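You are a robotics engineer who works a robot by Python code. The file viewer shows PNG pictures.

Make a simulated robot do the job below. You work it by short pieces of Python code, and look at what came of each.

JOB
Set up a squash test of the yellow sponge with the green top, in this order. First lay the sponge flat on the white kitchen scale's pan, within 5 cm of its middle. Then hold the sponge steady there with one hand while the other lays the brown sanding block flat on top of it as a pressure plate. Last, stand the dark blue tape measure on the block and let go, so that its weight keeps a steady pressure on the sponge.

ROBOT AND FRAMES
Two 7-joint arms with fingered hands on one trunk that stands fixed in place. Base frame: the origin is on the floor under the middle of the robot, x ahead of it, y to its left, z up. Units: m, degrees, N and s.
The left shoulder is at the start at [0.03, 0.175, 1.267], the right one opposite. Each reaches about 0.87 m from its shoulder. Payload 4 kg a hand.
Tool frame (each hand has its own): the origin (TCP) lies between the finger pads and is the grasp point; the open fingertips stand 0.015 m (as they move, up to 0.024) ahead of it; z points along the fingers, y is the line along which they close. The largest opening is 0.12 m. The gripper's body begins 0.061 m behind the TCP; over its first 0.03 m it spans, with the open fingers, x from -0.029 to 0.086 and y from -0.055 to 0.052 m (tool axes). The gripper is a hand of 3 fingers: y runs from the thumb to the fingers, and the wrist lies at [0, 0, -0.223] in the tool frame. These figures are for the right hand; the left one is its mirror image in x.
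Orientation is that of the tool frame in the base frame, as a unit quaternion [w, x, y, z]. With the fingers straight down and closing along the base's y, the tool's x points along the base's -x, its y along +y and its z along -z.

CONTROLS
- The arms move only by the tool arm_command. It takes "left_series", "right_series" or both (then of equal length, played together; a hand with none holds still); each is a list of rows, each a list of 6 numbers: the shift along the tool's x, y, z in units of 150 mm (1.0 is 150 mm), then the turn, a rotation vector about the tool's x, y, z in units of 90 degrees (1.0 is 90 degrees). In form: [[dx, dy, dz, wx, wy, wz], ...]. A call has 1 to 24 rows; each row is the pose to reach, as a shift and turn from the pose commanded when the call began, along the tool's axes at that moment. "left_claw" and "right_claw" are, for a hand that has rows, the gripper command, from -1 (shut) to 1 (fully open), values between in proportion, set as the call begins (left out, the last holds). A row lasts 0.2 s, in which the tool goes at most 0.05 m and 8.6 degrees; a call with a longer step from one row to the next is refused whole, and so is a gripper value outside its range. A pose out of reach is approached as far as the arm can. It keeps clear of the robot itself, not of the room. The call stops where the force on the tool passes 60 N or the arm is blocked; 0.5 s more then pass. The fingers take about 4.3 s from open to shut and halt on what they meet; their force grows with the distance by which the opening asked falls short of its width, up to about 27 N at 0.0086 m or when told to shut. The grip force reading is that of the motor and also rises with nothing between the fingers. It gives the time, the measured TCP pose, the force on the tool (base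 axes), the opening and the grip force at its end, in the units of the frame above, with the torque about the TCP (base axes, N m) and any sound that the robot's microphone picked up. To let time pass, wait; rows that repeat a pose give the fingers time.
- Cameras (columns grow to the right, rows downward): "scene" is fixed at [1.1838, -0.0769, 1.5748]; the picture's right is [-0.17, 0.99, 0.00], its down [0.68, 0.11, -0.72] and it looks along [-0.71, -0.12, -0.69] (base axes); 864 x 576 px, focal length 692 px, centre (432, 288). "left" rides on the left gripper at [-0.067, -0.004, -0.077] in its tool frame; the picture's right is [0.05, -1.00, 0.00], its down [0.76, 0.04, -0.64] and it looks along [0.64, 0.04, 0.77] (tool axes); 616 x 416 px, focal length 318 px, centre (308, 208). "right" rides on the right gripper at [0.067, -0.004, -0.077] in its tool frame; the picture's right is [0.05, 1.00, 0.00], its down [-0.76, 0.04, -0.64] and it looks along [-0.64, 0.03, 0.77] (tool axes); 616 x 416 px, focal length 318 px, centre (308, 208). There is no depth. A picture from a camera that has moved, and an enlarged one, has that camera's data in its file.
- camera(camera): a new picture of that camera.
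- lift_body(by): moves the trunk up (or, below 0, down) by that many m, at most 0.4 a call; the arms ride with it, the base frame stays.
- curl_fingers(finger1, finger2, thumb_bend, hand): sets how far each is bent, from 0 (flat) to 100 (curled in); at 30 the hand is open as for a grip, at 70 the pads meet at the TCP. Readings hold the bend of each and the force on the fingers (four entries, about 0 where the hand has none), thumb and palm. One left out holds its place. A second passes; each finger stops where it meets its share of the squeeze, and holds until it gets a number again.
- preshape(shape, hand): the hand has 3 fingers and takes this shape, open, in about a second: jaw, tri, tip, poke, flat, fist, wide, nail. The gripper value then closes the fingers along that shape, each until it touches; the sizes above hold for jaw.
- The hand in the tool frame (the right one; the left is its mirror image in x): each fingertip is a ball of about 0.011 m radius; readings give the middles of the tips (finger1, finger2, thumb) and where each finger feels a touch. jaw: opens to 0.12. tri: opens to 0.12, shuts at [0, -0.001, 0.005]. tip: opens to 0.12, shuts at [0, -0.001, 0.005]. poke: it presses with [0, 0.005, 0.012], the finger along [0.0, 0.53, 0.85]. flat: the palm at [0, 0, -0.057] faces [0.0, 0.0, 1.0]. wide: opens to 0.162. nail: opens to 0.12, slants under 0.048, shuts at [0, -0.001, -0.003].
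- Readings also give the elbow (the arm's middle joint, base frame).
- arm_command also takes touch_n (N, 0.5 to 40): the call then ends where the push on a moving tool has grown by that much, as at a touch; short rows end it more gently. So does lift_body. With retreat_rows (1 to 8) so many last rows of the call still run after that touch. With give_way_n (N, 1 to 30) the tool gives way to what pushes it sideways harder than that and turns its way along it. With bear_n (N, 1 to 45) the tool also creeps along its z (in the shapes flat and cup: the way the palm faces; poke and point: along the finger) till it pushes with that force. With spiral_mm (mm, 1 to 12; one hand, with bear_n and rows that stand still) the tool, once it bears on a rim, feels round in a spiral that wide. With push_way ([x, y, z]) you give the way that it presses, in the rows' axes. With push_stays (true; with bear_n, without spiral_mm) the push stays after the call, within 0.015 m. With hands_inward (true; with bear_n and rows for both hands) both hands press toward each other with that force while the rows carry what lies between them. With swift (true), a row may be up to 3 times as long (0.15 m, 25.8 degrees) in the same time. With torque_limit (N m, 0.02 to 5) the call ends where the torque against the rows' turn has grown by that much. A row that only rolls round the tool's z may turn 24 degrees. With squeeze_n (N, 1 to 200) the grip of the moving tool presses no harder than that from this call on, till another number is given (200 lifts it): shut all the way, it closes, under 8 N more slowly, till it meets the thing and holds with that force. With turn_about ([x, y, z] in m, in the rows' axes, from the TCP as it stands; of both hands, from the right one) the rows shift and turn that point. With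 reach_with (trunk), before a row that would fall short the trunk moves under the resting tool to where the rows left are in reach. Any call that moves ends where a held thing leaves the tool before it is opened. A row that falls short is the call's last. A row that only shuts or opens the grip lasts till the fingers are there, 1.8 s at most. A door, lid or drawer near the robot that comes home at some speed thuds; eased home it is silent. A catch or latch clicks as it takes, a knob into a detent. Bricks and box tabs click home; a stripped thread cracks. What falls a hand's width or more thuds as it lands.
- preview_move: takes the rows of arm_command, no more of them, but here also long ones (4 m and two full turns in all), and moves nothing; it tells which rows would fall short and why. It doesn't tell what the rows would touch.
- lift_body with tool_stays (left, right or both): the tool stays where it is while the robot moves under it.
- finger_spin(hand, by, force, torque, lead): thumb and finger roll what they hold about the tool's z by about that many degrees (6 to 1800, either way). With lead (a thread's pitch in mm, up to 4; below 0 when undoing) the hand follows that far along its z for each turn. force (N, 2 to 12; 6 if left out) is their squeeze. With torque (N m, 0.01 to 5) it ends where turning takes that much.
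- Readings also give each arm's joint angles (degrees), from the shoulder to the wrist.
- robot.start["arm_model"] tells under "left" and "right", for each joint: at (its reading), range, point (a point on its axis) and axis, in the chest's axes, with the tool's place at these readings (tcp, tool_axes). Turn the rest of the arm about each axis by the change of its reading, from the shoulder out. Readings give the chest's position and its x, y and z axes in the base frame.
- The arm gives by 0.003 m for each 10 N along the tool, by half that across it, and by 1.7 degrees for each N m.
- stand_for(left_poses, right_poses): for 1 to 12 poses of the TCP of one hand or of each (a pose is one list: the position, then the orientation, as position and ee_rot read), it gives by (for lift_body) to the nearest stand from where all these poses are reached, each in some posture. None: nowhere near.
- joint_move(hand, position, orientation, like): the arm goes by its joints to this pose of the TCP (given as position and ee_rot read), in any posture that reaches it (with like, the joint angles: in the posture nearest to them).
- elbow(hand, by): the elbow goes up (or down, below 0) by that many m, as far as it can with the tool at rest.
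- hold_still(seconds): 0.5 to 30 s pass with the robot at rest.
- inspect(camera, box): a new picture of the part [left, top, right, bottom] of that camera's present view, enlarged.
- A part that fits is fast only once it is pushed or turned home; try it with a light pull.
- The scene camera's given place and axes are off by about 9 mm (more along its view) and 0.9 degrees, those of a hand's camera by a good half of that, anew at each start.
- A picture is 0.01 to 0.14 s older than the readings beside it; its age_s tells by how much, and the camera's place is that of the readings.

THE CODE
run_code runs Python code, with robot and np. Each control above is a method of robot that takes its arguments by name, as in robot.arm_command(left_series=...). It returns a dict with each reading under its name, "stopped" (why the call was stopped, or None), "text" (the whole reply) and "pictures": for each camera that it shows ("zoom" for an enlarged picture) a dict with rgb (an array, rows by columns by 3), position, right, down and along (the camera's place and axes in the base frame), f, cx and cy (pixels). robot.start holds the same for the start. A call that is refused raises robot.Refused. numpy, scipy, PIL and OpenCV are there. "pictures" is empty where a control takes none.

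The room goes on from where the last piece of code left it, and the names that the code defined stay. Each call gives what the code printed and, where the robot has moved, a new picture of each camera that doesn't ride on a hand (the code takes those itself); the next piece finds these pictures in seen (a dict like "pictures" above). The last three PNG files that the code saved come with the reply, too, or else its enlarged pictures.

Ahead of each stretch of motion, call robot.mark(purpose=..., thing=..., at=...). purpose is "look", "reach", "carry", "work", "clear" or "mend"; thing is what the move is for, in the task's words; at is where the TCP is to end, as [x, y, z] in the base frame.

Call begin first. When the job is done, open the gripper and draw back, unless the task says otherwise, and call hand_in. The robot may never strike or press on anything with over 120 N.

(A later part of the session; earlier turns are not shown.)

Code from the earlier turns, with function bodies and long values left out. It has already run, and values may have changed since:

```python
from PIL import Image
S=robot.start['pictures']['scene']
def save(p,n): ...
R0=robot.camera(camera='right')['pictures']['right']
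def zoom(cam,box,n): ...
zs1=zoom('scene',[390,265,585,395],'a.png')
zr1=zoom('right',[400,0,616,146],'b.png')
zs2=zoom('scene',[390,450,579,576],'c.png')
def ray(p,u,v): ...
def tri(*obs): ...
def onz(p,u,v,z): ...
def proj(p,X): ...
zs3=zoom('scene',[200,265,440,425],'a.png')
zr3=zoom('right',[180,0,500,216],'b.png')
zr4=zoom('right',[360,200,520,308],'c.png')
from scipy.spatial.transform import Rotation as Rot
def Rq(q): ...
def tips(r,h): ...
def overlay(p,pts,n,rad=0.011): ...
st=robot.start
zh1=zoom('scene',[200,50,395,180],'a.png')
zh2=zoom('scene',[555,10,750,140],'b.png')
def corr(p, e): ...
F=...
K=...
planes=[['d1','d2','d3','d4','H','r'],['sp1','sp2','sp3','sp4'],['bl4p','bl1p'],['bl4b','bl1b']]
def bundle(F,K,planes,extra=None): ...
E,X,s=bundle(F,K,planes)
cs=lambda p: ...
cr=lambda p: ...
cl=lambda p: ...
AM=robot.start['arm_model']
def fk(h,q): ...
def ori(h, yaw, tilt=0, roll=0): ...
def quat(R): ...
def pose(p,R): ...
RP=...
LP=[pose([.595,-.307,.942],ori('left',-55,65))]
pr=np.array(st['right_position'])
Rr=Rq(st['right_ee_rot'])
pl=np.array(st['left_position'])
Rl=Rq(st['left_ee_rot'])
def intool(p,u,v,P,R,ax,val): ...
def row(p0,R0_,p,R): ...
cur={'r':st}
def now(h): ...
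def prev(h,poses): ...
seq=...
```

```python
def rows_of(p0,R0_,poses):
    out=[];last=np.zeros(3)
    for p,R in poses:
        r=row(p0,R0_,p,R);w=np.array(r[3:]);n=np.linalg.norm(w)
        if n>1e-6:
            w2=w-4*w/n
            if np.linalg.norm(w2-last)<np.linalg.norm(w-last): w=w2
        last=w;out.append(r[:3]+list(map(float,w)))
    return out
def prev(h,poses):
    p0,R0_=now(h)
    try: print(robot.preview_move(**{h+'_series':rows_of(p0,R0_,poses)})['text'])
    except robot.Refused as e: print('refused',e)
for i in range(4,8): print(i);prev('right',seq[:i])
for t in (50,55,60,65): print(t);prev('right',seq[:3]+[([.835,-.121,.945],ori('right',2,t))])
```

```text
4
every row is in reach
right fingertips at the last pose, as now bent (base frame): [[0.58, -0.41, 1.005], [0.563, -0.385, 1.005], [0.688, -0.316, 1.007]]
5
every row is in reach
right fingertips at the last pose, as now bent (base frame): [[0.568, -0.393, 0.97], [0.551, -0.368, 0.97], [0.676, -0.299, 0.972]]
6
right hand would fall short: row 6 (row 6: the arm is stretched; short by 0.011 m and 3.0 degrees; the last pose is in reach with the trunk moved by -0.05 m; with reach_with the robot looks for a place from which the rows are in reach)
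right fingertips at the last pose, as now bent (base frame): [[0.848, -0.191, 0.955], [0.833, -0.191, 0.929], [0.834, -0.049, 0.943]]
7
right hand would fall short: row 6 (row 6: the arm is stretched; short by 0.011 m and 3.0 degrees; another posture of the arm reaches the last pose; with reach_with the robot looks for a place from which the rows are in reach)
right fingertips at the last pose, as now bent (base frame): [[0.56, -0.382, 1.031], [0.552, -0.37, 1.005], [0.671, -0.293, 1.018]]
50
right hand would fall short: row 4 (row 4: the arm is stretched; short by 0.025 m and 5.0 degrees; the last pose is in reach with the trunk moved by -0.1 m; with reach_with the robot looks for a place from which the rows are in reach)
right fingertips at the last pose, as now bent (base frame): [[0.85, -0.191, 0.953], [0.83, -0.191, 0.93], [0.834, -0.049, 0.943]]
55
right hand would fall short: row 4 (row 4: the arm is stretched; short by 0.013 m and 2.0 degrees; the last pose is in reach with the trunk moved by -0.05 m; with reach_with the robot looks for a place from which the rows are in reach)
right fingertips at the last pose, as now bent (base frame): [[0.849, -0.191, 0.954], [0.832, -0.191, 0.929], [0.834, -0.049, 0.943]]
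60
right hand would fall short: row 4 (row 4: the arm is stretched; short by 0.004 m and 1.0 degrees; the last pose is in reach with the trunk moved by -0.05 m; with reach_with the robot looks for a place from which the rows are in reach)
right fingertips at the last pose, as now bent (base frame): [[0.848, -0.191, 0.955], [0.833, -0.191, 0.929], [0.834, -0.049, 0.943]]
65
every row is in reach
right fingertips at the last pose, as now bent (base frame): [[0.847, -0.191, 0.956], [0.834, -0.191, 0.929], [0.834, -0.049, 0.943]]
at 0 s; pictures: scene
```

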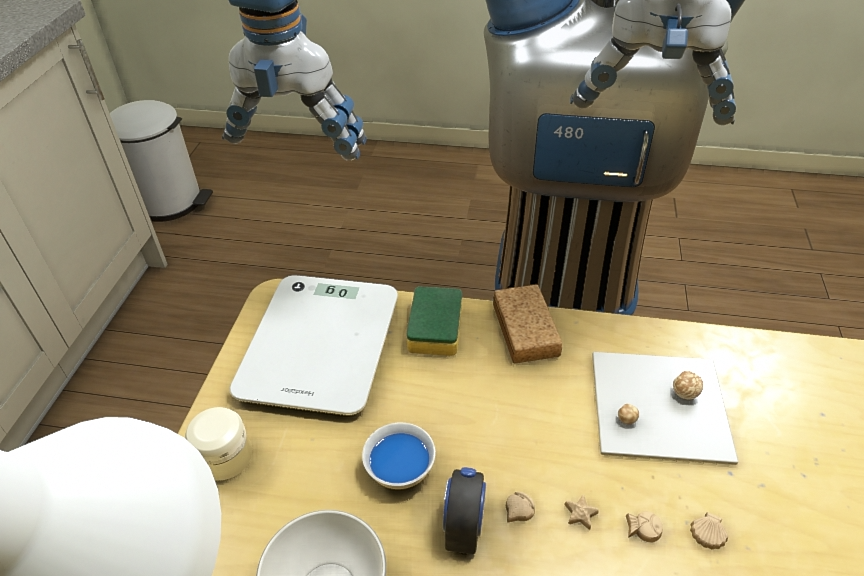

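```python
from scipy.interpolate import PchipInterpolator
def par(h):
    p,R=now(h);R0_=np.diag([1.,-1,-1]) if h=='right' else np.diag([-1.,1,-1])
    y,r,t=Rot.from_matrix(R@R0_.T).as_euler('ZXY',degrees=True)
    return np.r_[p,y,-t,r]
def path(h,wps,n=None,v=0.03,w=6.5):
    W=np.array([par(h)]+[list(x)+[0]*(6-len(x)) for x in wps],float)
    W[0,3]+=360*np.round((W[1,3]-W[0,3])/360)
    d=np.diff(W,axis=0);c=np.maximum(np.linalg.norm(d[:,:3],axis=1)/v,np.linalg.norm(d[:,3:],axis=1)/w)+1e-6
    t=np.r_[0,np.cumsum(c)];f=PchipInterpolator(t/t[-1],W)
    if n is None:n=int(min(24,max(3,np.ceil(t[-1]*1.3)+1)))
    u=(np.arange(n)+.5)/n;sp=np.minimum(1,np.minimum(u,1-u)/0.22);s_=np.cumsum(sp)/sp.sum()
    return [(x[:3],ori(h,*x[3:])) for x in f(np.clip(s_,0,1))]
def show(r,hs=('left','right')):
    cur['r']=r;print('t',r['clock'],'stopped',r['stopped'],'chest z',r['chest position'][2])
    for h in hs:
        print(h,par(h),'F',r[h+'_wrist_force'],'open',r[h+'_opening'],'grip',r[h+'_gripper_force'],'bend',r[h+'_bend'],'ff',r[h+'_finger forces'])
        print('  q',r[h+'_joint angles'],'elbow',r[h+'_elbow'],'tips',tips(r,h).round(4).tolist())
    for k in r:
        if 'sound' in k or 'touch' in k: print(k,r[k])
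def claw(w): return float(np.clip(w/0.06-1,-1,1))
def go(right=None,left=None,n=None,v=0.03,w=6.5,check=True,**kw):
    W={h:x for h,x in(('right',right),('left',left)) if x is not None}
    if n is None:n=max(len(path(h,x,None,v,w)) for h,x in W.items())
    a={h+'_series':rows_of(*now(h),path(h,x,n,v,w)) for h,x in W.items()}
    if check:
        t=robot.preview_move(**a)['text']
        if 'fall short' in t: raise RuntimeError(t)
    r=robot.arm_command(**a,**kw);show(r,tuple(W));return r
robot.mark(purpose='reach',thing='yellow sponge with the green top',at=[.566,-.196,.924])
show(robot.lift_body(by=-0.10))
r=go(right=[[.557,-.235,1.025,112],[.566,-.196,.975,93.7]])
print(r['pictures'].keys())
R1=robot.camera(camera='right')['pictures']['right'];save(R1,'a.png')
L1=robot.camera(camera='left')['pictures']['left']
r1=r
z1=zoom('scene',[340,190,580,370],'b.png');overlay(cs(z1),tips(r,'right'),'b.png')
overlay(cr(R1),[X[k] for k in('sp1','sp2','sp3','sp4','T','d1','d2','d3','d4','H','r')],'c.png',0.002)
```

```text
t 1.8 stopped None chest z 1.1685
left [ 0.491   0.031   1.1155 -0.     -0.      0.    ] F [-0.4, 0.0, 0.4] open 0.1199 grip 0.1 bend [30.0, 30.0, 30.0] ff [0.0, 0.0, 0.0, 0.0, 0.0, 0.1]
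  q [-33.5, 36.6, -15.7, 87.5, -10.5, 64.4, 115.3] elbow [0.2247, 0.1503, 1.4396] tips [[0.5063, 0.102, 1.1102], [0.4755, 0.1018, 1.1102], [0.4915, -0.0412, 1.1127]]
right [  0.5303  -0.3639   1.0624 180.      -0.1146   0.    ] F [0.2, -0.2, -0.7] open 0.1199 grip 0.0 bend [30.0, 30.0, 30.0] ff [0.1, 0.0, 0.0, 0.0, 0.0, 0.0]
  q [5.8, 35.4, -15.4, 76.7, -11.5, 63.0, -103.2] elbow [0.2504, -0.291, 1.3954] tips [[0.5154, -0.2947, 1.0566], [0.545, -0.2946, 1.0571], [0.5299, -0.4357, 1.0596]]
t 6.1 stopped None chest z 1.1684
right [ 0.5652 -0.196   0.9726 93.8107  0.1728  0.3186] F [0.3, 0.0, -0.6] open 0.1199 grip 0.1 bend [30.0, 30.0, 30.0] ff [0.1, 0.0, 0.1, 0.0, 0.0, 0.0]
  q [-17.3, 52.0, -30.6, 79.8, 4.6, 51.8, -9.1] elbow [0.3055, -0.1783, 1.3567] tips [[0.6332, -0.1765, 0.9665], [0.6353, -0.206, 0.9669], [0.4935, -0.2004, 0.9702]]
dict_keys([])
b.png [ 0.6332 -0.1765  0.9665] 373.7504225804017 457.03268345002414 29.300668358788826
b.png [ 0.6353 -0.206   0.9669] 295.4059481561857 451.6678742099822 29.221726661687036
b.png [ 0.4935 -0.2004  0.9702] 370.054409608278 202.54724937739684 26.155440616372235
c.png [ 0.5204 -0.2309  0.9304] 217.33103971715784 199.06450964099184 3.9276692307784535
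c.png [ 0.5164 -0.1676  0.9303] 196.7429862993041 68.68535098424022 5.230371488041851
c.png [ 0.6116 -0.1612  0.9304] 442.49060896672563 82.51850713206983 5.0942125387354995
c.png [ 0.615  -0.2251  0.9305] 400.9744822538594 207.81969943295888 3.841741921151121
c.png [ 0.5339 -0.395   0.9202] 247.02803829829185 341.7027564277172 2.3146271569508987
c.png [ 0.5223 -0.3702  0.9186] 232.87441191971186 323.891731857128 2.4519995368199328
c.png [ 0.5222 -0.3105  0.9186] 230.38647694496316 278.1949886996739 2.870714544339828
c.png [ 0.5461 -0.3102  0.9186] 264.79220670661425 280.48199963182174 2.8498184433604923
c.png [ 0.5462 -0.3699  0.9187] 262.30248886688895 325.62720836034464 2.4368814601664077
c.png [ 0.7106 -0.3201  0.9186] 480.9130118232631 304.7783387873802 2.625273194395385
c.png [ 0.712  -0.3605  0.9187] 460.1853529360799 332.4145943345344 2.37368897352199
at 6 s; pictures: scene, a.png, b.png, c.png
```

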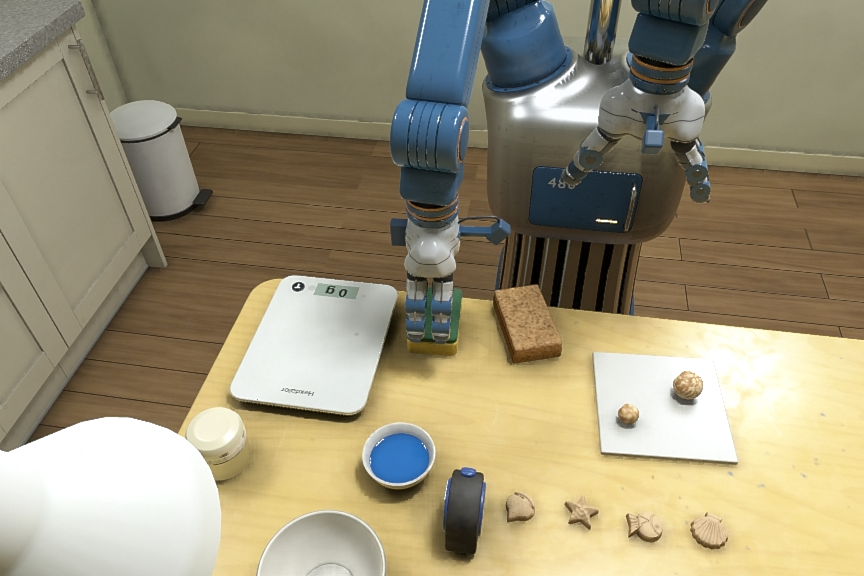

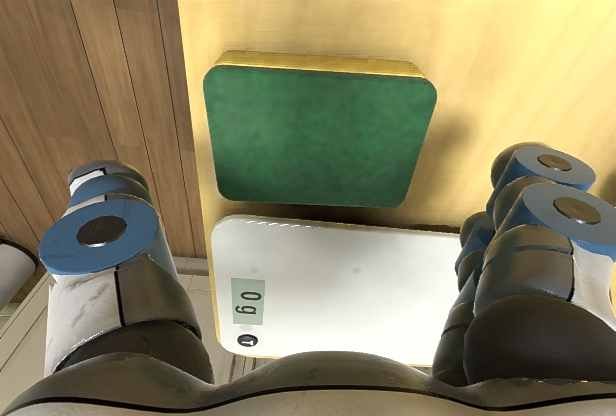

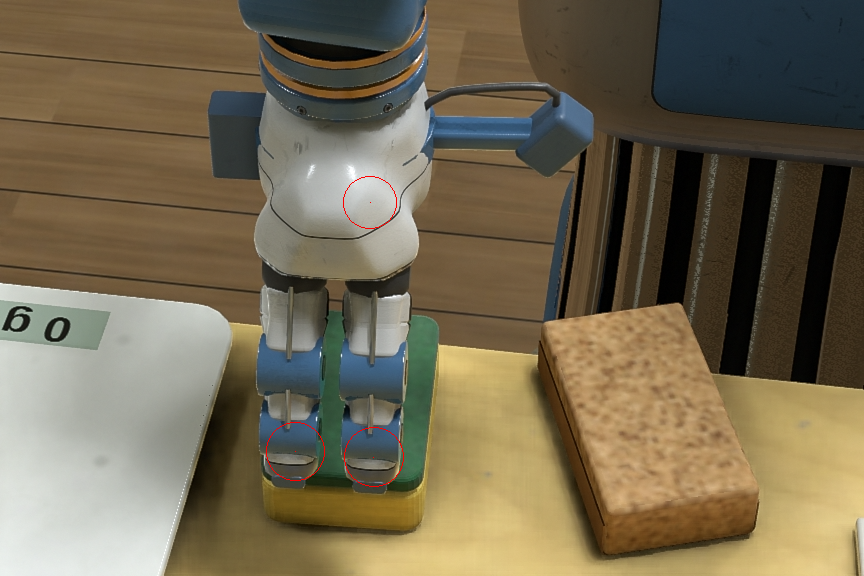

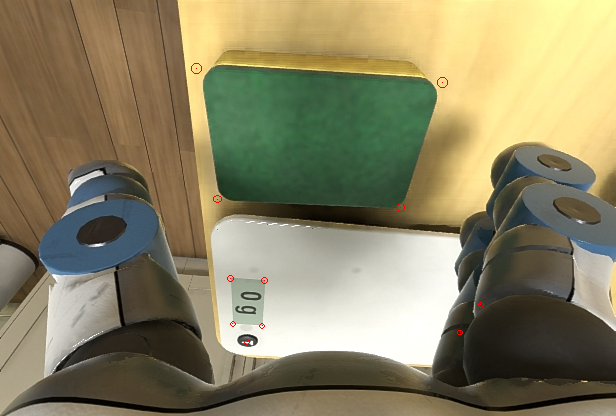

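```python
for k,uv,sg in [('sp2',(200,65),2),('sp3',(440,78),2),('sp4',(402,208),2),('sp1',(220,199),2),('d2',(231.5,278),1),('d3',(265,279.5),1),('d4',(262.5,325),1),('d1',(234,323.5),1),('T',(247.7,341),1)]:
    F[k].append(('r',R1,*uv,sg))
K+= [('s',z1,371.5,457,4,tips(r1,'right')[0]),('s',z1,291,452,4,tips(r1,'right')[1])]
E,X,s=bundle(F,K,planes)
C=np.mean([X['sp%d'%i] for i in(1,2,3,4)],0);print(C)
assert np.linalg.norm(C-[.566,-.196,.930])<.006
zg=C[2]-0.006
r=go(right=[[C[0],C[1],zg,93.7]],n=6,touch_n=5)
def grip(h,w,n=1,**kw):
    r=robot.arm_command(**{h+'_series':[[0]*6]*n,h+'_claw':claw(w)},**kw);show(r,(h,));return r
if r['stopped'] is None:
    r=grip('right',0,3,squeeze_n=5)
print(r['text'])
R2=robot.camera(camera='right')['pictures']['right'];save(R2,'a.png')
```

```text
cost 22.06281515982975 68
[[-0.0038 -0.0009 -0.0072 -0.0032 -0.016   0.0132]
 [-0.0024  0.0016 -0.0079  0.0033  0.0064  0.003 ]
 [-0.     -0.      0.     -0.     -0.      0.    ]]
T [ 0.5342 -0.395   0.9196] [0.0012 0.0011 0.0018]
d1 [ 0.5226 -0.3702  0.9182] [0.0012 0.0011 0.0017]
d2 [ 0.5225 -0.3104  0.9183] [0.0011 0.001  0.0017]
d3 [ 0.5462 -0.31    0.9182] [0.001  0.0009 0.0017]
d4 [ 0.5463 -0.3698  0.9183] [0.0011 0.0011 0.0017]
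H [ 0.7108 -0.3198  0.9182] [0.0011 0.001  0.0017]
r [ 0.7123 -0.3604  0.9183] [0.0011 0.0011 0.0017]
sp1 [ 0.521  -0.2308  0.93  ] [0.0013 0.0011 0.0017]
sp2 [ 0.517  -0.1668  0.9298] [0.0013 0.001  0.0017]
sp3 [ 0.6107 -0.1605  0.9298] [0.001  0.0009 0.0017]
sp4 [ 0.6153 -0.2252  0.9301] [0.001  0.001  0.0017]
bl4 [ 0.6129 -0.0858  0.9264] [0.0017 0.0015 0.0024]
bl4b [ 0.6124 -0.088   0.9013] [0.0014 0.0011 0.002 ]
bl4p [ 0.6114 -0.0886  0.9181] [0.0013 0.001  0.0019]
bl1p [ 0.5126 -0.1248  0.918 ] [0.0014 0.001  0.0018]
bl1b [ 0.5126 -0.1244  0.9015] [0.0014 0.0012 0.002 ]
[ 0.566  -0.1958  0.9299]
t 8.5 stopped None chest z 1.168
right [ 0.5666 -0.1955  0.9233 93.8101  0.0783 -0.0837] F [0.4, 0.5, -0.4] open 0.1199 grip 0.2 bend [30.0, 30.0, 30.0] ff [0.0, 0.0, 0.1, 0.0, 0.1, 0.0]
  q [-15.6, 57.0, -30.5, 80.3, 7.3, 46.1, -10.9] elbow [0.3207, -0.1709, 1.3329] tips [[0.6347, -0.176, 0.9176], [0.6367, -0.2056, 0.9181], [0.4949, -0.1999, 0.9204]]
t 13.5 stopped None chest z 1.1681
right [ 0.5661 -0.1957  0.9232 93.8101  0.0783 -0.0837] F [-0.8, 0.6, 0.4] open 0.0746 grip 5.8 bend [51.0, 47.0, 41.0] ff [0.1, 0.0, 0.1, 0.0, 0.0, 0.0]
  q [-15.6, 57.0, -30.5, 80.5, 7.3, 46.0, -11.0] elbow [0.3207, -0.1709, 1.3329] tips [[0.6034, -0.1783, 0.9176], [0.6105, -0.2078, 0.9184], [0.5099, -0.1991, 0.9202]]
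clock: 13.5
left_position: [0.4918, 0.0301, 1.1135]
left_ee_rot: [0.0, 0.0, 1.0, 0.0]
left_wrist_force: [0.7, -0.4, 0.2]
left_mean force: [0.08, -0.12, -0.09]
left_torque: [-0.03, 0.01, 0.0]
left_opening: 0.1199
left_gripper_force: 0.0
left_shape: jaw
left_bend: [30.0, 30.0, 30.0]
left_finger forces: [0.0, 0.0, 0.0, 0.0, 0.1, 0.0]
left_fingertips: [[-0.0153, 0.071, 0.0053], [0.0155, 0.0708, 0.0053], [-0.0005, -0.0722, 0.0028]]
left_joint angles: [-33.4, 36.7, -15.7, 87.4, -10.5, 64.3, 115.3]
left_elbow: [0.223, 0.1498, 1.4367]
right_position: [0.5661, -0.1957, 0.9232]
right_ee_rot: [0.0, 0.683, 0.73, 0.001]
right_wrist_force: [-0.8, 0.6, 0.4]
right_mean force: [-0.01, 0.02, 0.13]
right_torque: [0.0, 0.07, -0.01]
right_opening: 0.0746
right_gripper_force: 5.8
right_shape: jaw
right_bend: [51.0, 47.0, 41.0]
right_finger forces: [0.1, 0.0, 0.1, 0.0, 0.0, 0.0]
right_fingertips: [[0.0149, 0.0384, 0.0057], [-0.015, 0.0435, 0.0048], [0.0003, -0.0563, 0.0029]]
right_joint angles: [-15.6, 57.0, -30.5, 80.5, 7.3, 46.0, -11.0]
right_elbow: [0.3207, -0.1709, 1.3329]
right joints allow a turn about the tool's z of: [210.0, -200.0]
trunk travel left (down, up): [-0.229, 0.311]
chest position: [0.0003, 0.0007, 1.1681]
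chest axes: [[1.0, 0.0, -0.0004], [0.0, 1.0, 0.0], [0.0004, 0.0, 1.0]]
at 14 s; pictures: scene, a.png
```

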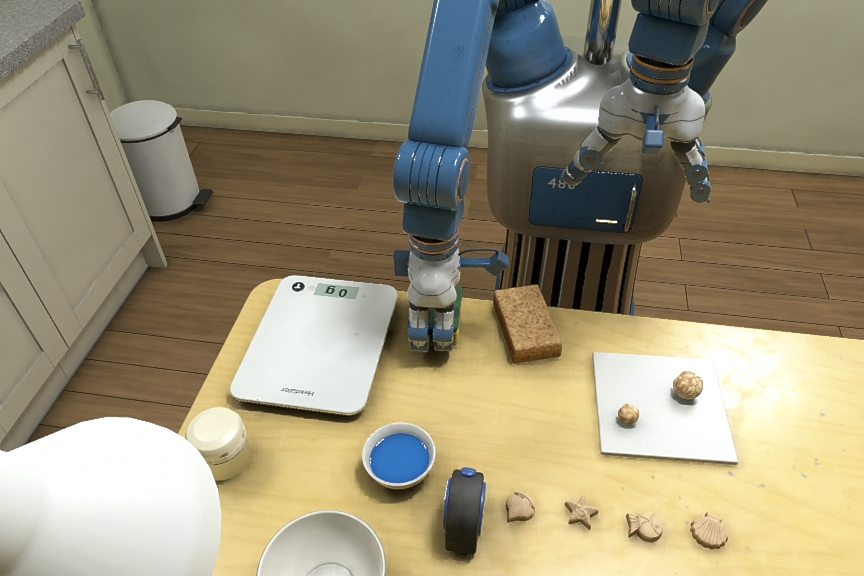

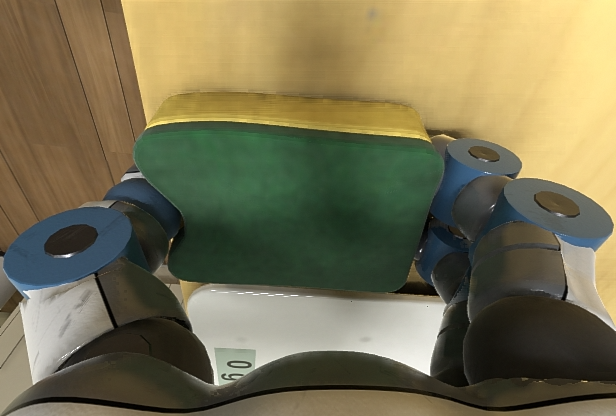

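```python
c=robot.camera(camera='right');print(c['text']);save(c['pictures']['right'],'a.png')
z=zoom('scene',[360,260,510,360],'b.png')
```

```text
taken
at 14 s; pictures: a.png, b.png
```

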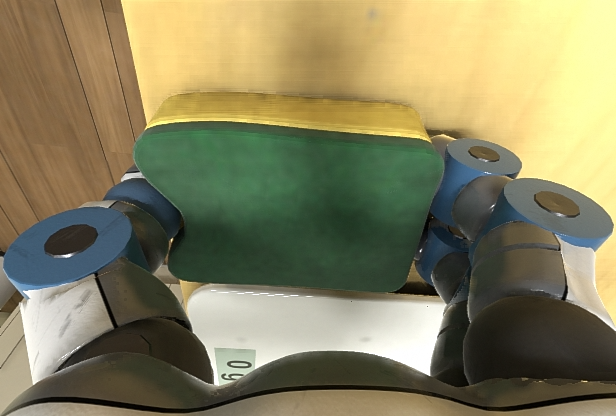

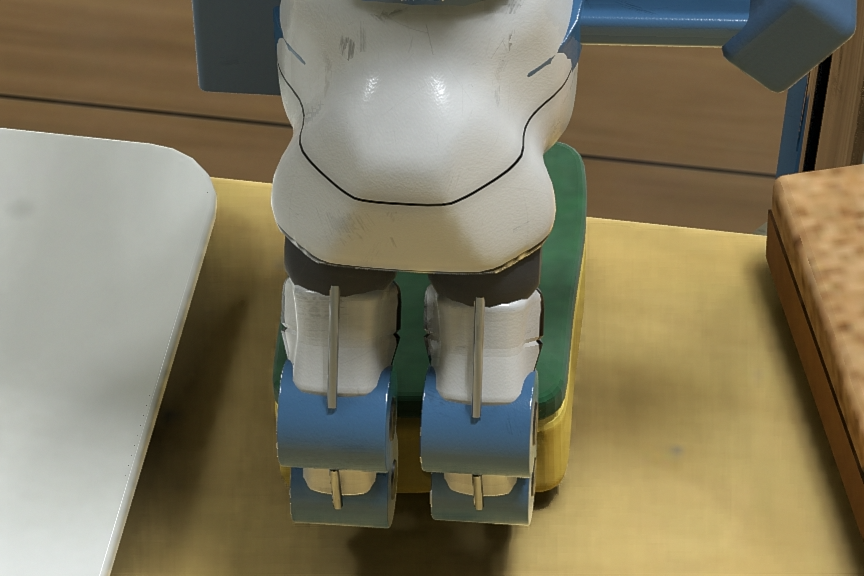

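```python
print([onz(cr(R2),*uv,0.931) for uv in [(130,122),(450,138),(408,293),(168,280)]])
robot.mark(purpose='carry',thing='yellow sponge with the green top',at=[.618,-.339,.9415])
r=go(right=[[.567,-.199,.968,92],[.592,-.268,.985,64],[.617,-.337,.968,36],[.618,-.339,.9425,35]],n=20)
R3=robot.camera(camera='right')['pictures']['right'];save(R3,'a.png')
z=zoom('scene',[200,250,440,410],'b.png')
```

```text
[array([ 0.5136, -0.1682,  0.931 ]), array([ 0.5976, -0.1628,  0.931 ]), array([ 0.6087, -0.2316,  0.931 ]), array([ 0.5131, -0.2337,  0.931 ])]
t 17.9 stopped None chest z 1.1681
right [ 0.6164 -0.34    0.9425 35.1671 -0.2478 -0.4024] F [0.3, 0.8, -0.2] open 0.0744 grip 5.2 bend [51.0, 48.0, 41.0] ff [0.0, 0.0, 0.0, 0.1, 0.1, 0.0]
  q [-1.2, 65.7, -41.1, 50.9, 19.1, 64.6, 31.1] elbow [0.3472, -0.2297, 1.266] tips [[0.6507, -0.3629, 0.937], [0.6292, -0.3842, 0.9381], [0.5842, -0.2938, 0.9392]]
at 18 s; pictures: scene, a.png, b.png
```

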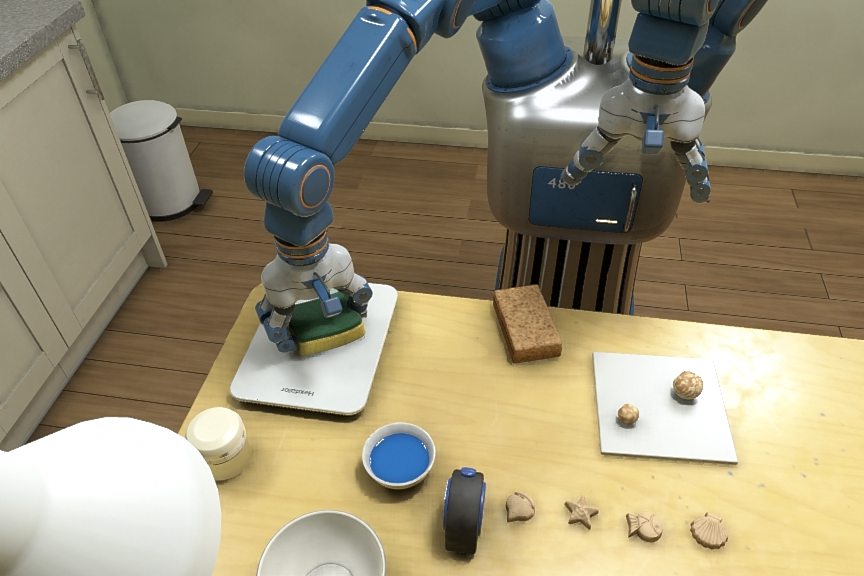

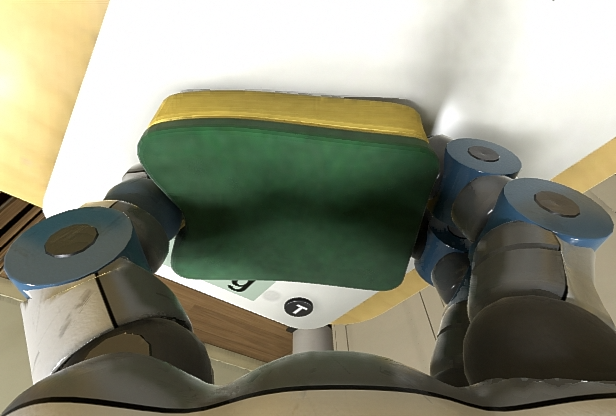

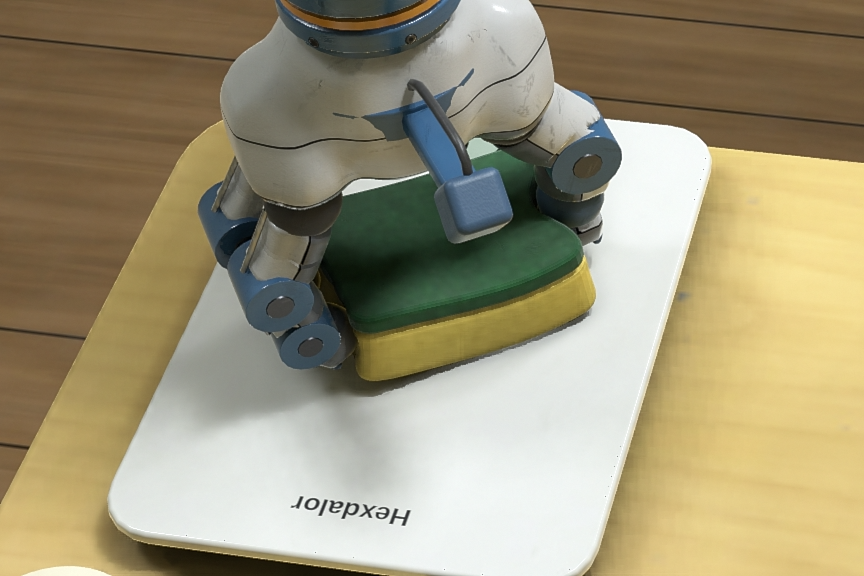

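```python
robot.mark(purpose='clear',thing='yellow sponge with the green top',at=[.615,-.336,.99])
p0,R0_=now('right')
r=robot.arm_command(right_series=[[0,0,.001/.15,0,0,0]],right_claw=1.0);show(r,('right',))
if r['right_opening']<.115: r=grip('right',.12,1)
assert r['right_opening']>.113
r=go(right=[[.615,-.337,.99,35]],n=4)
R4=robot.camera(camera='right')['pictures']['right'];save(R4,'a.png')
robot.mark(purpose='reach',thing='brown sanding block',at=[.5605,-.0735,.923])
r=go(right=[[.585,-.20,1.005,27],[.5605,-.0735,.975,19.6]],left=[[.485,.095,1.09,-30,35]],n=14,right_claw=claw(.09))
R5=robot.camera(camera='right')['pictures']['right'];save(R5,'b.png')
z5=zoom('scene',[200,265,440,425],'c.png')
```

```text
t 18.6 stopped None chest z 1.168
right [ 0.6162 -0.3403  0.9447 35.1671 -0.2478 -0.4024] F [-0.7, 0.6, 0.1] open 0.1144 grip 0.0 bend [34.0, 34.0, 32.0] ff [0.1, 0.0, 0.1, 0.0, 0.1, 0.0]
  q [-1.3, 65.6, -41.1, 51.2, 19.1, 64.4, 31.0] elbow [0.3472, -0.2297, 1.266] tips [[0.6645, -0.383, 0.9374], [0.6408, -0.4019, 0.9398], [0.5772, -0.2845, 0.9408]]
t 19.0 stopped None chest z 1.168
right [ 0.6163 -0.3403  0.9445 35.1671 -0.2478 -0.4024] F [0.7, 0.0, -0.1] open 0.1197 grip 0.1 bend [30.0, 29.0, 30.0] ff [0.1, 0.0, 0.1, 0.1, 0.0, 0.0]
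  q [-1.3, 65.6, -41.1, 51.2, 19.1, 64.4, 31.0] elbow [0.3472, -0.2297, 1.266] tips [[0.6692, -0.3892, 0.9396], [0.6445, -0.4069, 0.9404], [0.574, -0.2812, 0.9413]]
t 20.2 stopped None chest z 1.1681
right [ 0.6169 -0.3371  0.989  34.6602 -0.1093  0.0341] F [0.1, -0.9, 0.3] open 0.1193 grip 0.1 bend [30.0, 29.0, 28.0] ff [0.0, 0.0, 0.0, 0.1, 0.1, 0.0]
  q [-2.9, 61.9, -41.6, 50.2, 18.0, 69.3, 32.2] elbow [0.3349, -0.2301, 1.2891] tips [[0.6688, -0.3858, 0.9834], [0.6445, -0.404, 0.9843], [0.5751, -0.2776, 0.9863]]
t 23.5 stopped None chest z 1.1688
right [ 0.5616 -0.0732  0.9747 19.5848  0.3779  0.1674] F [0.2, 0.3, -0.3] open 0.0914 grip 0.0 bend [40.0, 40.0, 39.0] ff [0.0, 0.0, 0.1, 0.0, 0.0, 0.1]
  q [-37.0, 62.2, -45.3, 78.8, 24.2, 54.5, 65.6] elbow [0.2882, -0.069, 1.3504] tips [[0.5941, -0.1197, 0.9699], [0.5663, -0.131, 0.9688], [0.5424, -0.0196, 0.9708]]
left [  0.4854   0.0957   1.0903 -30.1154  35.1693   0.1808] F [0.0, 0.5, -0.6] open 0.1199 grip 0.0 bend [30.0, 30.0, 30.0] ff [0.0, 0.0, 0.0, 0.1, 0.1, 0.0]
  q [-13.6, 16.1, -5.8, 125.0, -19.2, 9.9, 81.0] elbow [0.1555, 0.2568, 1.4689] tips [[0.5345, 0.1493, 1.095], [0.5126, 0.1618, 1.0773], [0.4509, 0.0322, 1.0881]]
at 23 s; pictures: scene, a.png, b.png, c.png
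```

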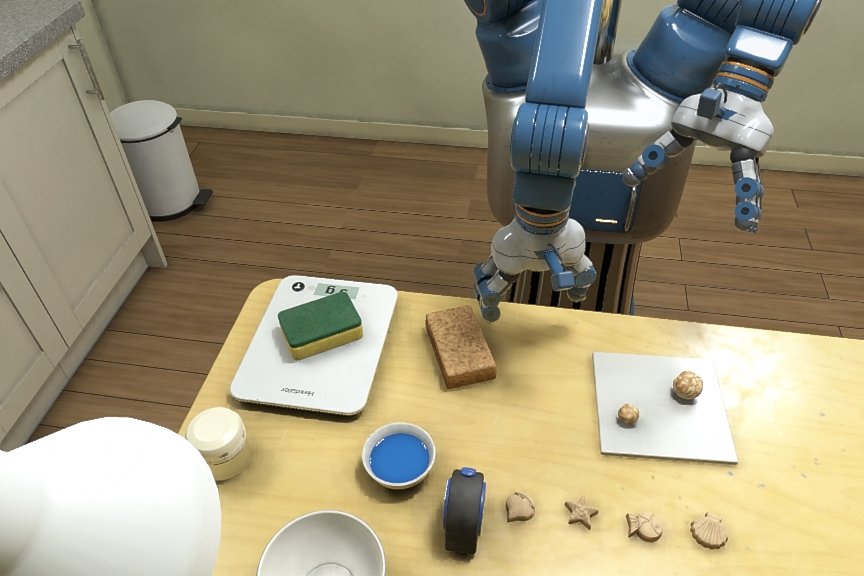

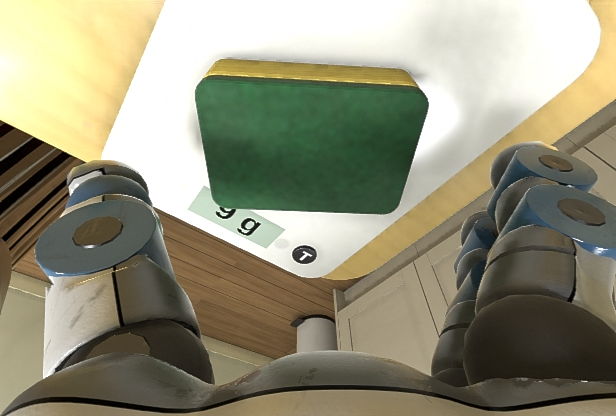

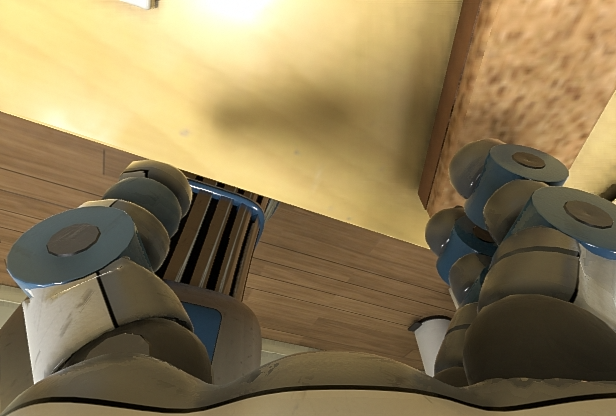

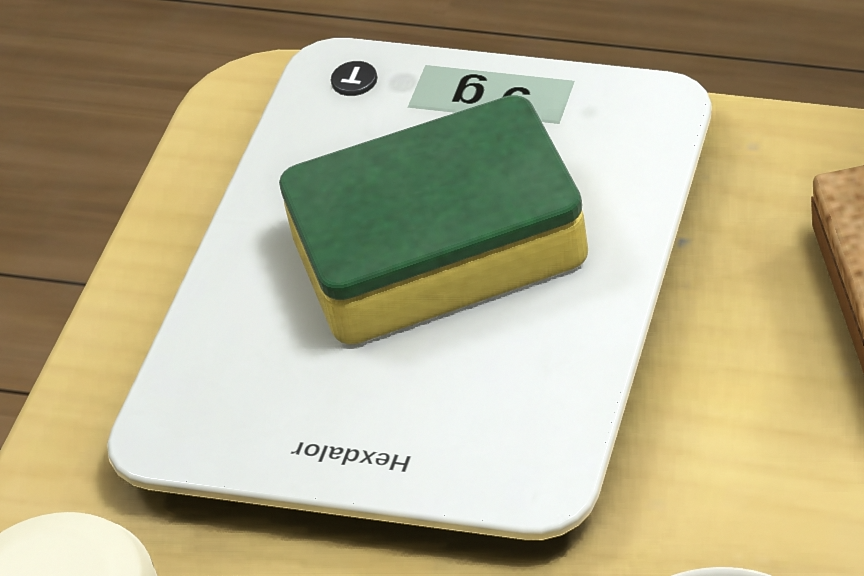

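```python
print(r['text'])
zb=zoom('scene',[385,295,535,395],'a.png')
S5=robot.camera(camera='scene')['pictures']['scene']
d=np.abs(S5['rgb'].astype(int)-S['rgb'].astype(int)).clip(0,85)*3
Image.fromarray(d.astype(np.uint8)).save('b.png')
sp=[tri((cs(z5),*a),(cr(R4),*b)) for a,b in [((273,170),(396,216)),((523,90),(210,208)),((587,207),(193,77)),((331,294),(431,93))]]
print(sp)
```

```text
clock: 23.5
left_position: [0.4854, 0.0957, 1.0903]
left_ee_rot: [0.292, 0.248, 0.92, -0.077]
left_wrist_force: [0.0, 0.5, -0.6]
left_torque: [0.01, 0.04, -0.01]
left_opening: 0.1199
left_gripper_force: 0.0
left_shape: jaw
left_bend: [30.0, 30.0, 30.0]
left_finger forces: [0.0, 0.0, 0.0, 0.1, 0.1, 0.0]
left_fingertips: [[-0.0153, 0.071, 0.0053], [0.0155, 0.0708, 0.0053], [-0.0005, -0.0722, 0.0028]]
left_joint angles: [-13.6, 16.1, -5.8, 125.0, -19.2, 9.9, 81.0]
left_elbow: [0.1555, 0.2568, 1.4689]
right_position: [0.5616, -0.0732, 0.9747]
right_ee_rot: [-0.002, 0.985, 0.17, 0.003]
right_wrist_force: [0.2, 0.3, -0.3]
right_torque: [-0.03, -0.01, 0.05]
right_opening: 0.0914
right_gripper_force: 0.0
right_shape: jaw
right_bend: [40.0, 40.0, 39.0]
right_finger forces: [0.0, 0.0, 0.1, 0.0, 0.0, 0.1]
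right_fingertips: [[0.015, 0.0547, 0.0047], [-0.015, 0.056, 0.0056], [-0.0002, -0.0569, 0.0041]]
right_joint angles: [-37.0, 62.2, -45.3, 78.8, 24.2, 54.5, 65.6]
right_elbow: [0.2882, -0.069, 1.3504]
left joints allow a turn about the tool's z of: [300.0, -170.0]
right joints allow a turn about the tool's z of: [130.0, -280.0]
trunk travel left (down, up): [-0.229, 0.311]
chest position: [0.0002, 0.0006, 1.1688]
chest axes: [[1.0, 0.0, -0.0004], [0.0, 1.0, 0.0001], [0.0004, -0.0001, 1.0]]
[(array([ 0.6117, -0.3968,  0.9475]), [np.float64(0.001154270755854238), np.float64(0.0011542707558542895)]), (array([ 0.5561, -0.3182,  0.9457]), [np.float64(0.001358377561301975), np.float64(0.0013583775613020628)]), (array([ 0.6094, -0.2818,  0.9425]), [np.float64(0.00017220560176552078), np.float64(0.00017220560176557103)]), (array([ 0.6641, -0.3592,  0.9455]), [np.float64(0.0016374082484887109), np.float64(0.0016374082484885899)])]
at 23 s; pictures: a.png, b.png
```

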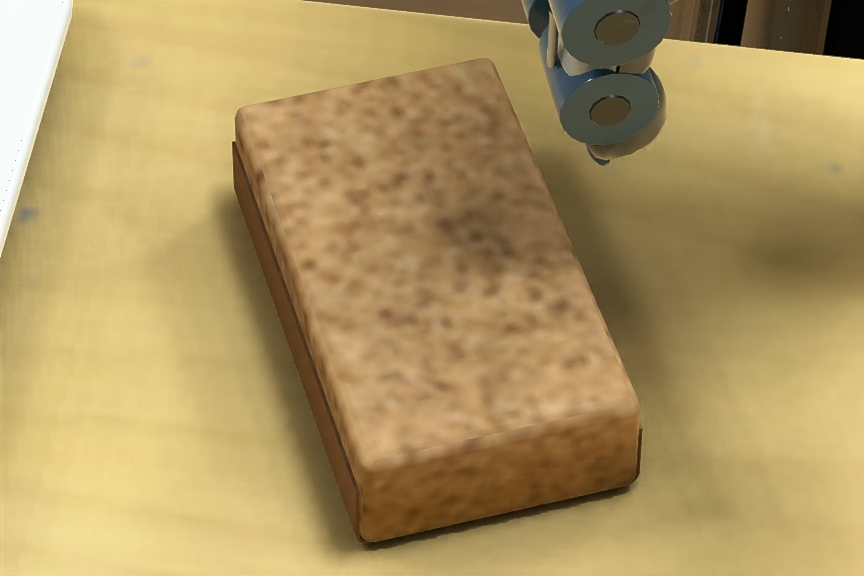

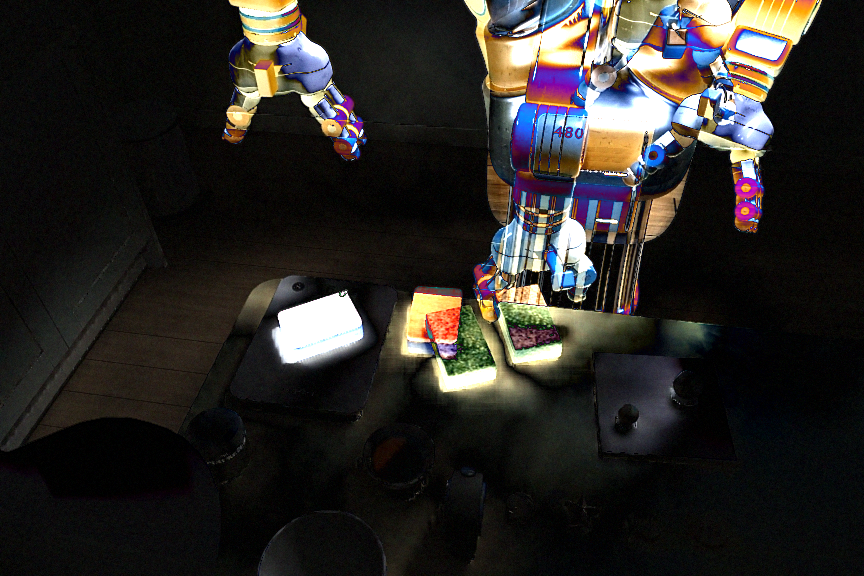

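```python
B=np.array([onz(cs(zb),*uv,0.9265) for uv in [(236,107),(492,56),(643,406),(366,470)]]);print(B,B.mean(0))
ax=(B[2]+B[3]-B[0]-B[1])/2;print(np.linalg.norm(ax),np.degrees(np.arctan2(ax[1],ax[0])),np.linalg.norm(B[1]-B[0]),np.linalg.norm(B[2]-B[3]))
print([onz(cs(zb),*uv,0.901) for uv in [(361,543),(639,481),(234,186)]])
print([onz(cr(R5),*uv,0.901) for uv in [(418,191),(462,0)]])
for zz in (.946,.948):
  for p,uvs in [(cs(z5),[(273,170),(523,90),(587,207),(331,294)]),(cr(R4),[(396,216),(210,208),(193,77),(431,93)])]:
    Q=np.array([onz(p,*uv,zz) for uv in uvs]);a=(Q[0]+Q[3]-Q[1]-Q[2])/2
    print(Q.mean(0),np.linalg.norm(a),np.degrees(np.arctan2(a[1],a[0])),np.linalg.norm(Q[0]-Q[3]),np.linalg.norm(Q[1]-Q[2]))
```

```text
[[ 0.5665 -0.2085  0.9265]
 [ 0.5415 -0.1528  0.9265]
 [ 0.6406 -0.1076  0.9265]
 [ 0.6667 -0.163   0.9265]] [ 0.6038 -0.158   0.9265]
0.10941822184105704 24.473801583883194 0.061039841438696424 0.06121493399037656
[array([ 0.6661, -0.1643,  0.901 ]), array([ 0.6403, -0.1074,  0.901 ]), array([ 0.5676, -0.2094,  0.901 ])]
[array([ 0.5429, -0.153 ,  0.901 ]), array([ 0.6335, -0.1113,  0.901 ])]
[ 0.6119 -0.3381  0.946 ] 0.09386406638742495 -55.53487287936578 0.06643939327250498 0.06608477101025297
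[ 0.61  -0.34   0.946] 0.09661483571999256 -55.974046030810484 0.06607978473171346 0.0667062819446909
[ 0.6137 -0.3373  0.948 ] 0.09356814355315284 -55.534872879365714 0.06622993150165674 0.06587642724791404
[ 0.6109 -0.3393  0.948 ] 0.0951057875199482 -55.97404603081049 0.06504767015566934 0.0656643819719784
at 23 s; pictures: none, as the robot has not moved
```

```python
robot.mark(purpose='reach',thing='brown sanding block',at=[.6125,-.1545,.923])
r=go(right=[[.6125,-.1545,.962,24.5]],n=6)
R6=robot.camera(camera='right')['pictures']['right'];overlay(cr(R6),B,'a.png',.002)
```

```text
t 25.1 stopped None chest z 1.1688
right [ 0.6102 -0.154   0.9623 24.237  -0.1519  0.3841] F [-0.7, 0.9, 0.1] open 0.0914 grip 0.1 bend [40.0, 40.0, 39.0] ff [0.0, 0.2, 0.0, 0.0, 0.0, 0.1]
  q [-23.0, 65.5, -43.4, 64.3, 21.9, 60.4, 55.7] elbow [0.3266, -0.1216, 1.3107] tips [[0.6463, -0.1977, 0.9572], [0.6195, -0.2112, 0.9564], [0.5866, -0.1022, 0.9586]]
a.png [ 0.5665 -0.2085  0.9265] 358.1880421436726 252.93635672833864 3.573733836501439
a.png [ 0.5415 -0.1528  0.9265] 248.50134044787137 248.63506060362977 3.6225039272257535
a.png [ 0.6406 -0.1076  0.9265] 227.0475053165555 24.79831634798856 5.99570433284453
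a.png [ 0.6667 -0.163   0.9265] 408.78615419392185 33.292502002979546 5.900403657760058
at 25 s; pictures: scene, a.png
```

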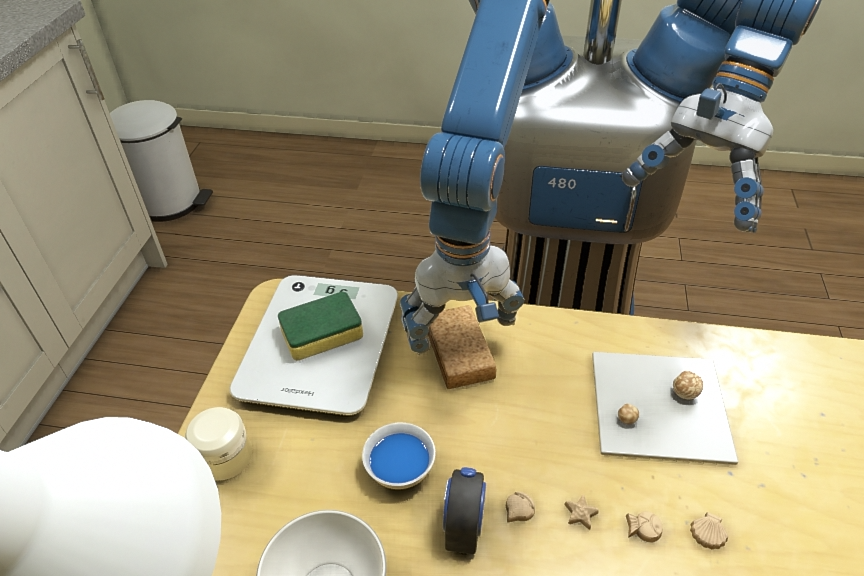

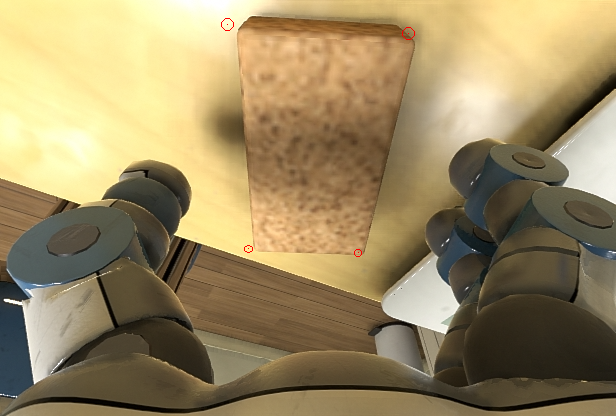

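```python
r=go(right=[[.613,-.156,.9225,24.5]],n=5,touch_n=5)
if r['stopped'] is None:
    r=grip('right',0,1,squeeze_n=12)
R7=robot.camera(camera='right')['pictures']['right'];save(R7,'a.png')
z7=zoom('scene',[370,280,550,400],'b.png')
```

```text
t 27.2 stopped None chest z 1.1688
right [ 0.6123 -0.1566  0.9241 24.8211  0.1745 -0.273 ] F [0.3, -0.5, 0.7] open 0.0914 grip 0.0 bend [40.0, 40.0, 39.0] ff [0.0, 0.0, 0.1, 0.0, 0.0, 0.0]
  q [-20.9, 69.2, -42.1, 63.4, 22.4, 56.6, 55.1] elbow [0.3371, -0.1228, 1.2848] tips [[0.6489, -0.2, 0.9197], [0.6222, -0.2137, 0.9187], [0.5883, -0.1051, 0.9197]]
t 29.5 stopped None chest z 1.1688
right [ 0.6121 -0.1568  0.9239 24.8211  0.1745 -0.273 ] F [0.7, -0.4, -0.8] open 0.0573 grip 12.1 bend [51.0, 51.0, 50.0] ff [6.1, 5.3, 0.0, 0.1, 11.6, 0.1]
  q [-20.9, 69.2, -42.1, 63.4, 22.4, 56.5, 55.1] elbow [0.3371, -0.1228, 1.2848] tips [[0.6419, -0.187, 0.9192], [0.6147, -0.1989, 0.9188], [0.5958, -0.1195, 0.9207]]
right_touch [[0.0145, 0.0302, 0.0039], [-0.0143, 0.0301, 0.004], [0.0, -0.032, 0.0026]]
at 30 s; pictures: scene, a.png, b.png
```

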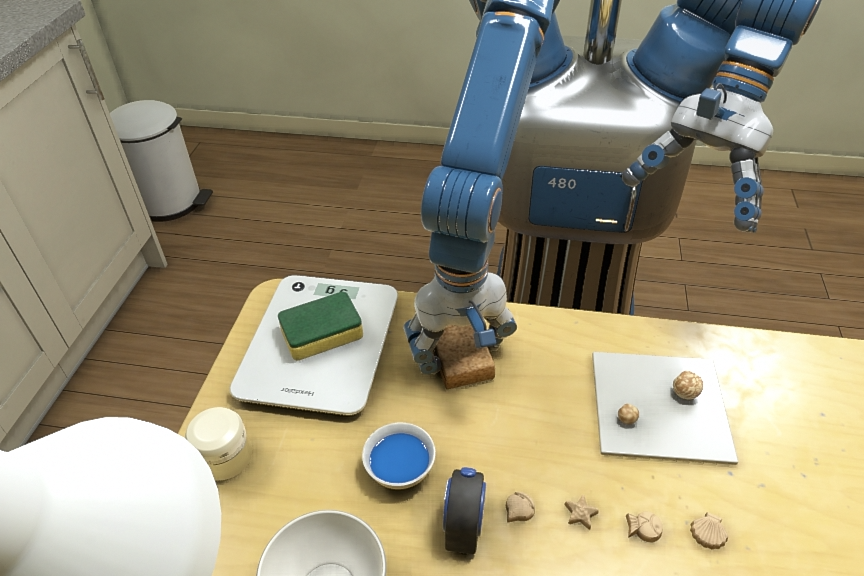

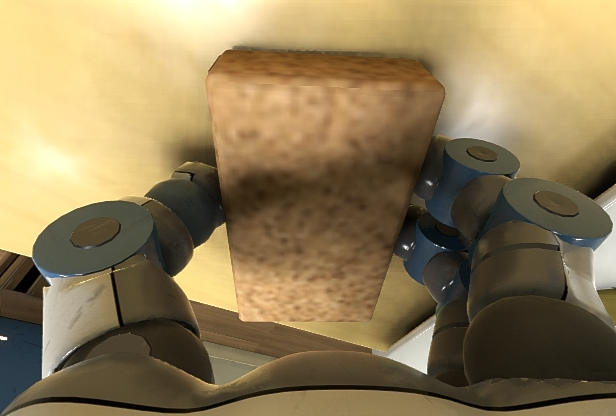

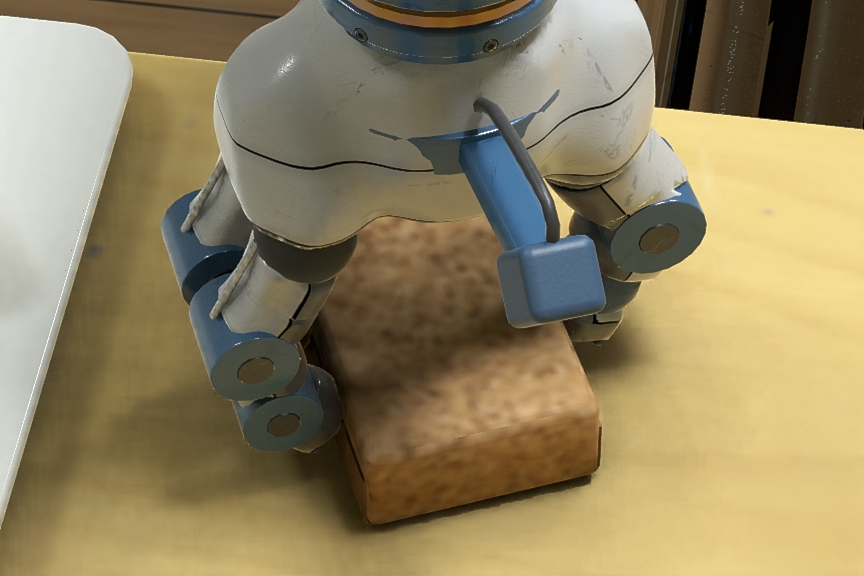

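```python
pg,Rg=now('right')
Bt=np.array([Rg.T@(onz(cr(R7),*uv,0.9275)-pg) for uv in [(206,78),(447,88),(373,321),(238,321)]]);print(Bt,Bt.mean(0))
SC=np.array([.612,-.3385,.9182]);YAW=-55.7
U=np.array([np.cos(np.radians(YAW)),np.sin(np.radians(YAW)),0]);V=np.array([-U[1],U[0],0]);Z=np.array([0,0,1.])
Lhold=SC-0.030*U+0.0265*Z
Lpre=Lhold-0.06*ori('left',YAW,62,7)[:,2]
Rhov=SC+0.024*U+0.080*Z
print(Lhold,Lpre,Rhov)
robot.mark(purpose='carry',thing='brown sanding block',at=[float(x) for x in Rhov])
r=go(right=[[.612,-.162,.968,22],[.612,-.255,1.008,-17],[*Rhov,YAW]],left=[[.515,-.09,1.045,-45,50,3],[*Lpre,YAW,62,7]],n=22)
R8=robot.camera(camera='right')['pictures']['right'];save(R8,'a.png')
L8=robot.camera(camera='left')['pictures']['left']
SQ=[SC+a*.0475*U+b*.0325*V+.03*Z for a,b in[(-1,-1),(-1,1),(1,1),(1,-1)]]
overlay(L8,SQ+[X[k] for k in('T','d1','d2','d3','d4')],'b.png',.002)
z8=zoom('scene',[210,220,480,400],'c.png')
```

```text
[[ 0.0435 -0.0294 -0.0036]
 [ 0.0442  0.0313 -0.0033]
 [-0.0651  0.0327 -0.0036]
 [-0.0675 -0.0309 -0.004 ]] [-0.0112  0.0009 -0.0036]
[ 0.5951 -0.3137  0.9447] [ 0.5624 -0.2719  0.9727] [ 0.6255 -0.3583  0.9982]
t 34.4 stopped None chest z 1.169
right [  0.6276  -0.3575   0.9966 -55.6932   0.1013   0.0535] F [-0.1, 0.6, -0.2] open 0.0573 grip 11.9 bend [52.0, 51.0, 50.0] ff [6.1, 5.6, 0.0, 0.0, 11.7, 0.0]
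  q [-2.2, 69.0, -58.5, 40.0, 35.1, 77.6, 116.8] elbow [0.3493, -0.223, 1.2589] tips [[0.6028, -0.3919, 0.9917], [0.5865, -0.367, 0.9913], [0.6617, -0.3353, 0.9936]]
left [  0.5628  -0.2713   0.9736 -55.3219  61.8036   6.9304] F [0.1, -0.4, 0.4] open 0.1199 grip 0.1 bend [30.0, 30.0, 30.0] ff [0.0, 0.1, 0.0, 0.0, 0.0, 0.0]
  q [-32.7, 69.3, -2.7, 87.7, -21.6, -25.7, 79.9] elbow [0.3062, 0.0418, 1.3089] tips [[0.6264, -0.2417, 0.9931], [0.6207, -0.228, 0.9661], [0.5055, -0.3142, 0.964]]
right_touch [[0.0145, 0.0297, 0.0038], [-0.0151, 0.0299, 0.004], [0.0002, -0.0317, 0.0022]]
b.png [ 0.5584 -0.3176  0.9482] 386.1141217907863 149.34632548255632 4.799133695926417
b.png [ 0.6121 -0.2809  0.9482] 237.47048722534237 165.24980770695333 4.476027779916884
b.png [ 0.6656 -0.3594  0.9482] 247.54550571840457 14.995502567883506 3.593471691307468
b.png [ 0.6119 -0.3961  0.9482] 365.78148875319835 -6.178495074823218 3.7988005574073926
b.png [ 0.5342 -0.395   0.9196] 495.3990289227793 82.61494593886299 3.7891495573172866
b.png [ 0.5226 -0.3702  0.9182] 497.7795415482598 127.99615641931916 3.9788893619157606
b.png [ 0.5225 -0.3104  0.9183] 445.4361387821376 226.329890442924 4.338785377471441
b.png [ 0.5462 -0.31    0.9182] 397.79939238622734 204.0393991074052 4.120862725728071
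b.png [ 0.5463 -0.3698  0.9183] 451.557038308671 111.67189787965563 3.796681007952133
at 34 s; pictures: scene, a.png, b.png, c.png
```

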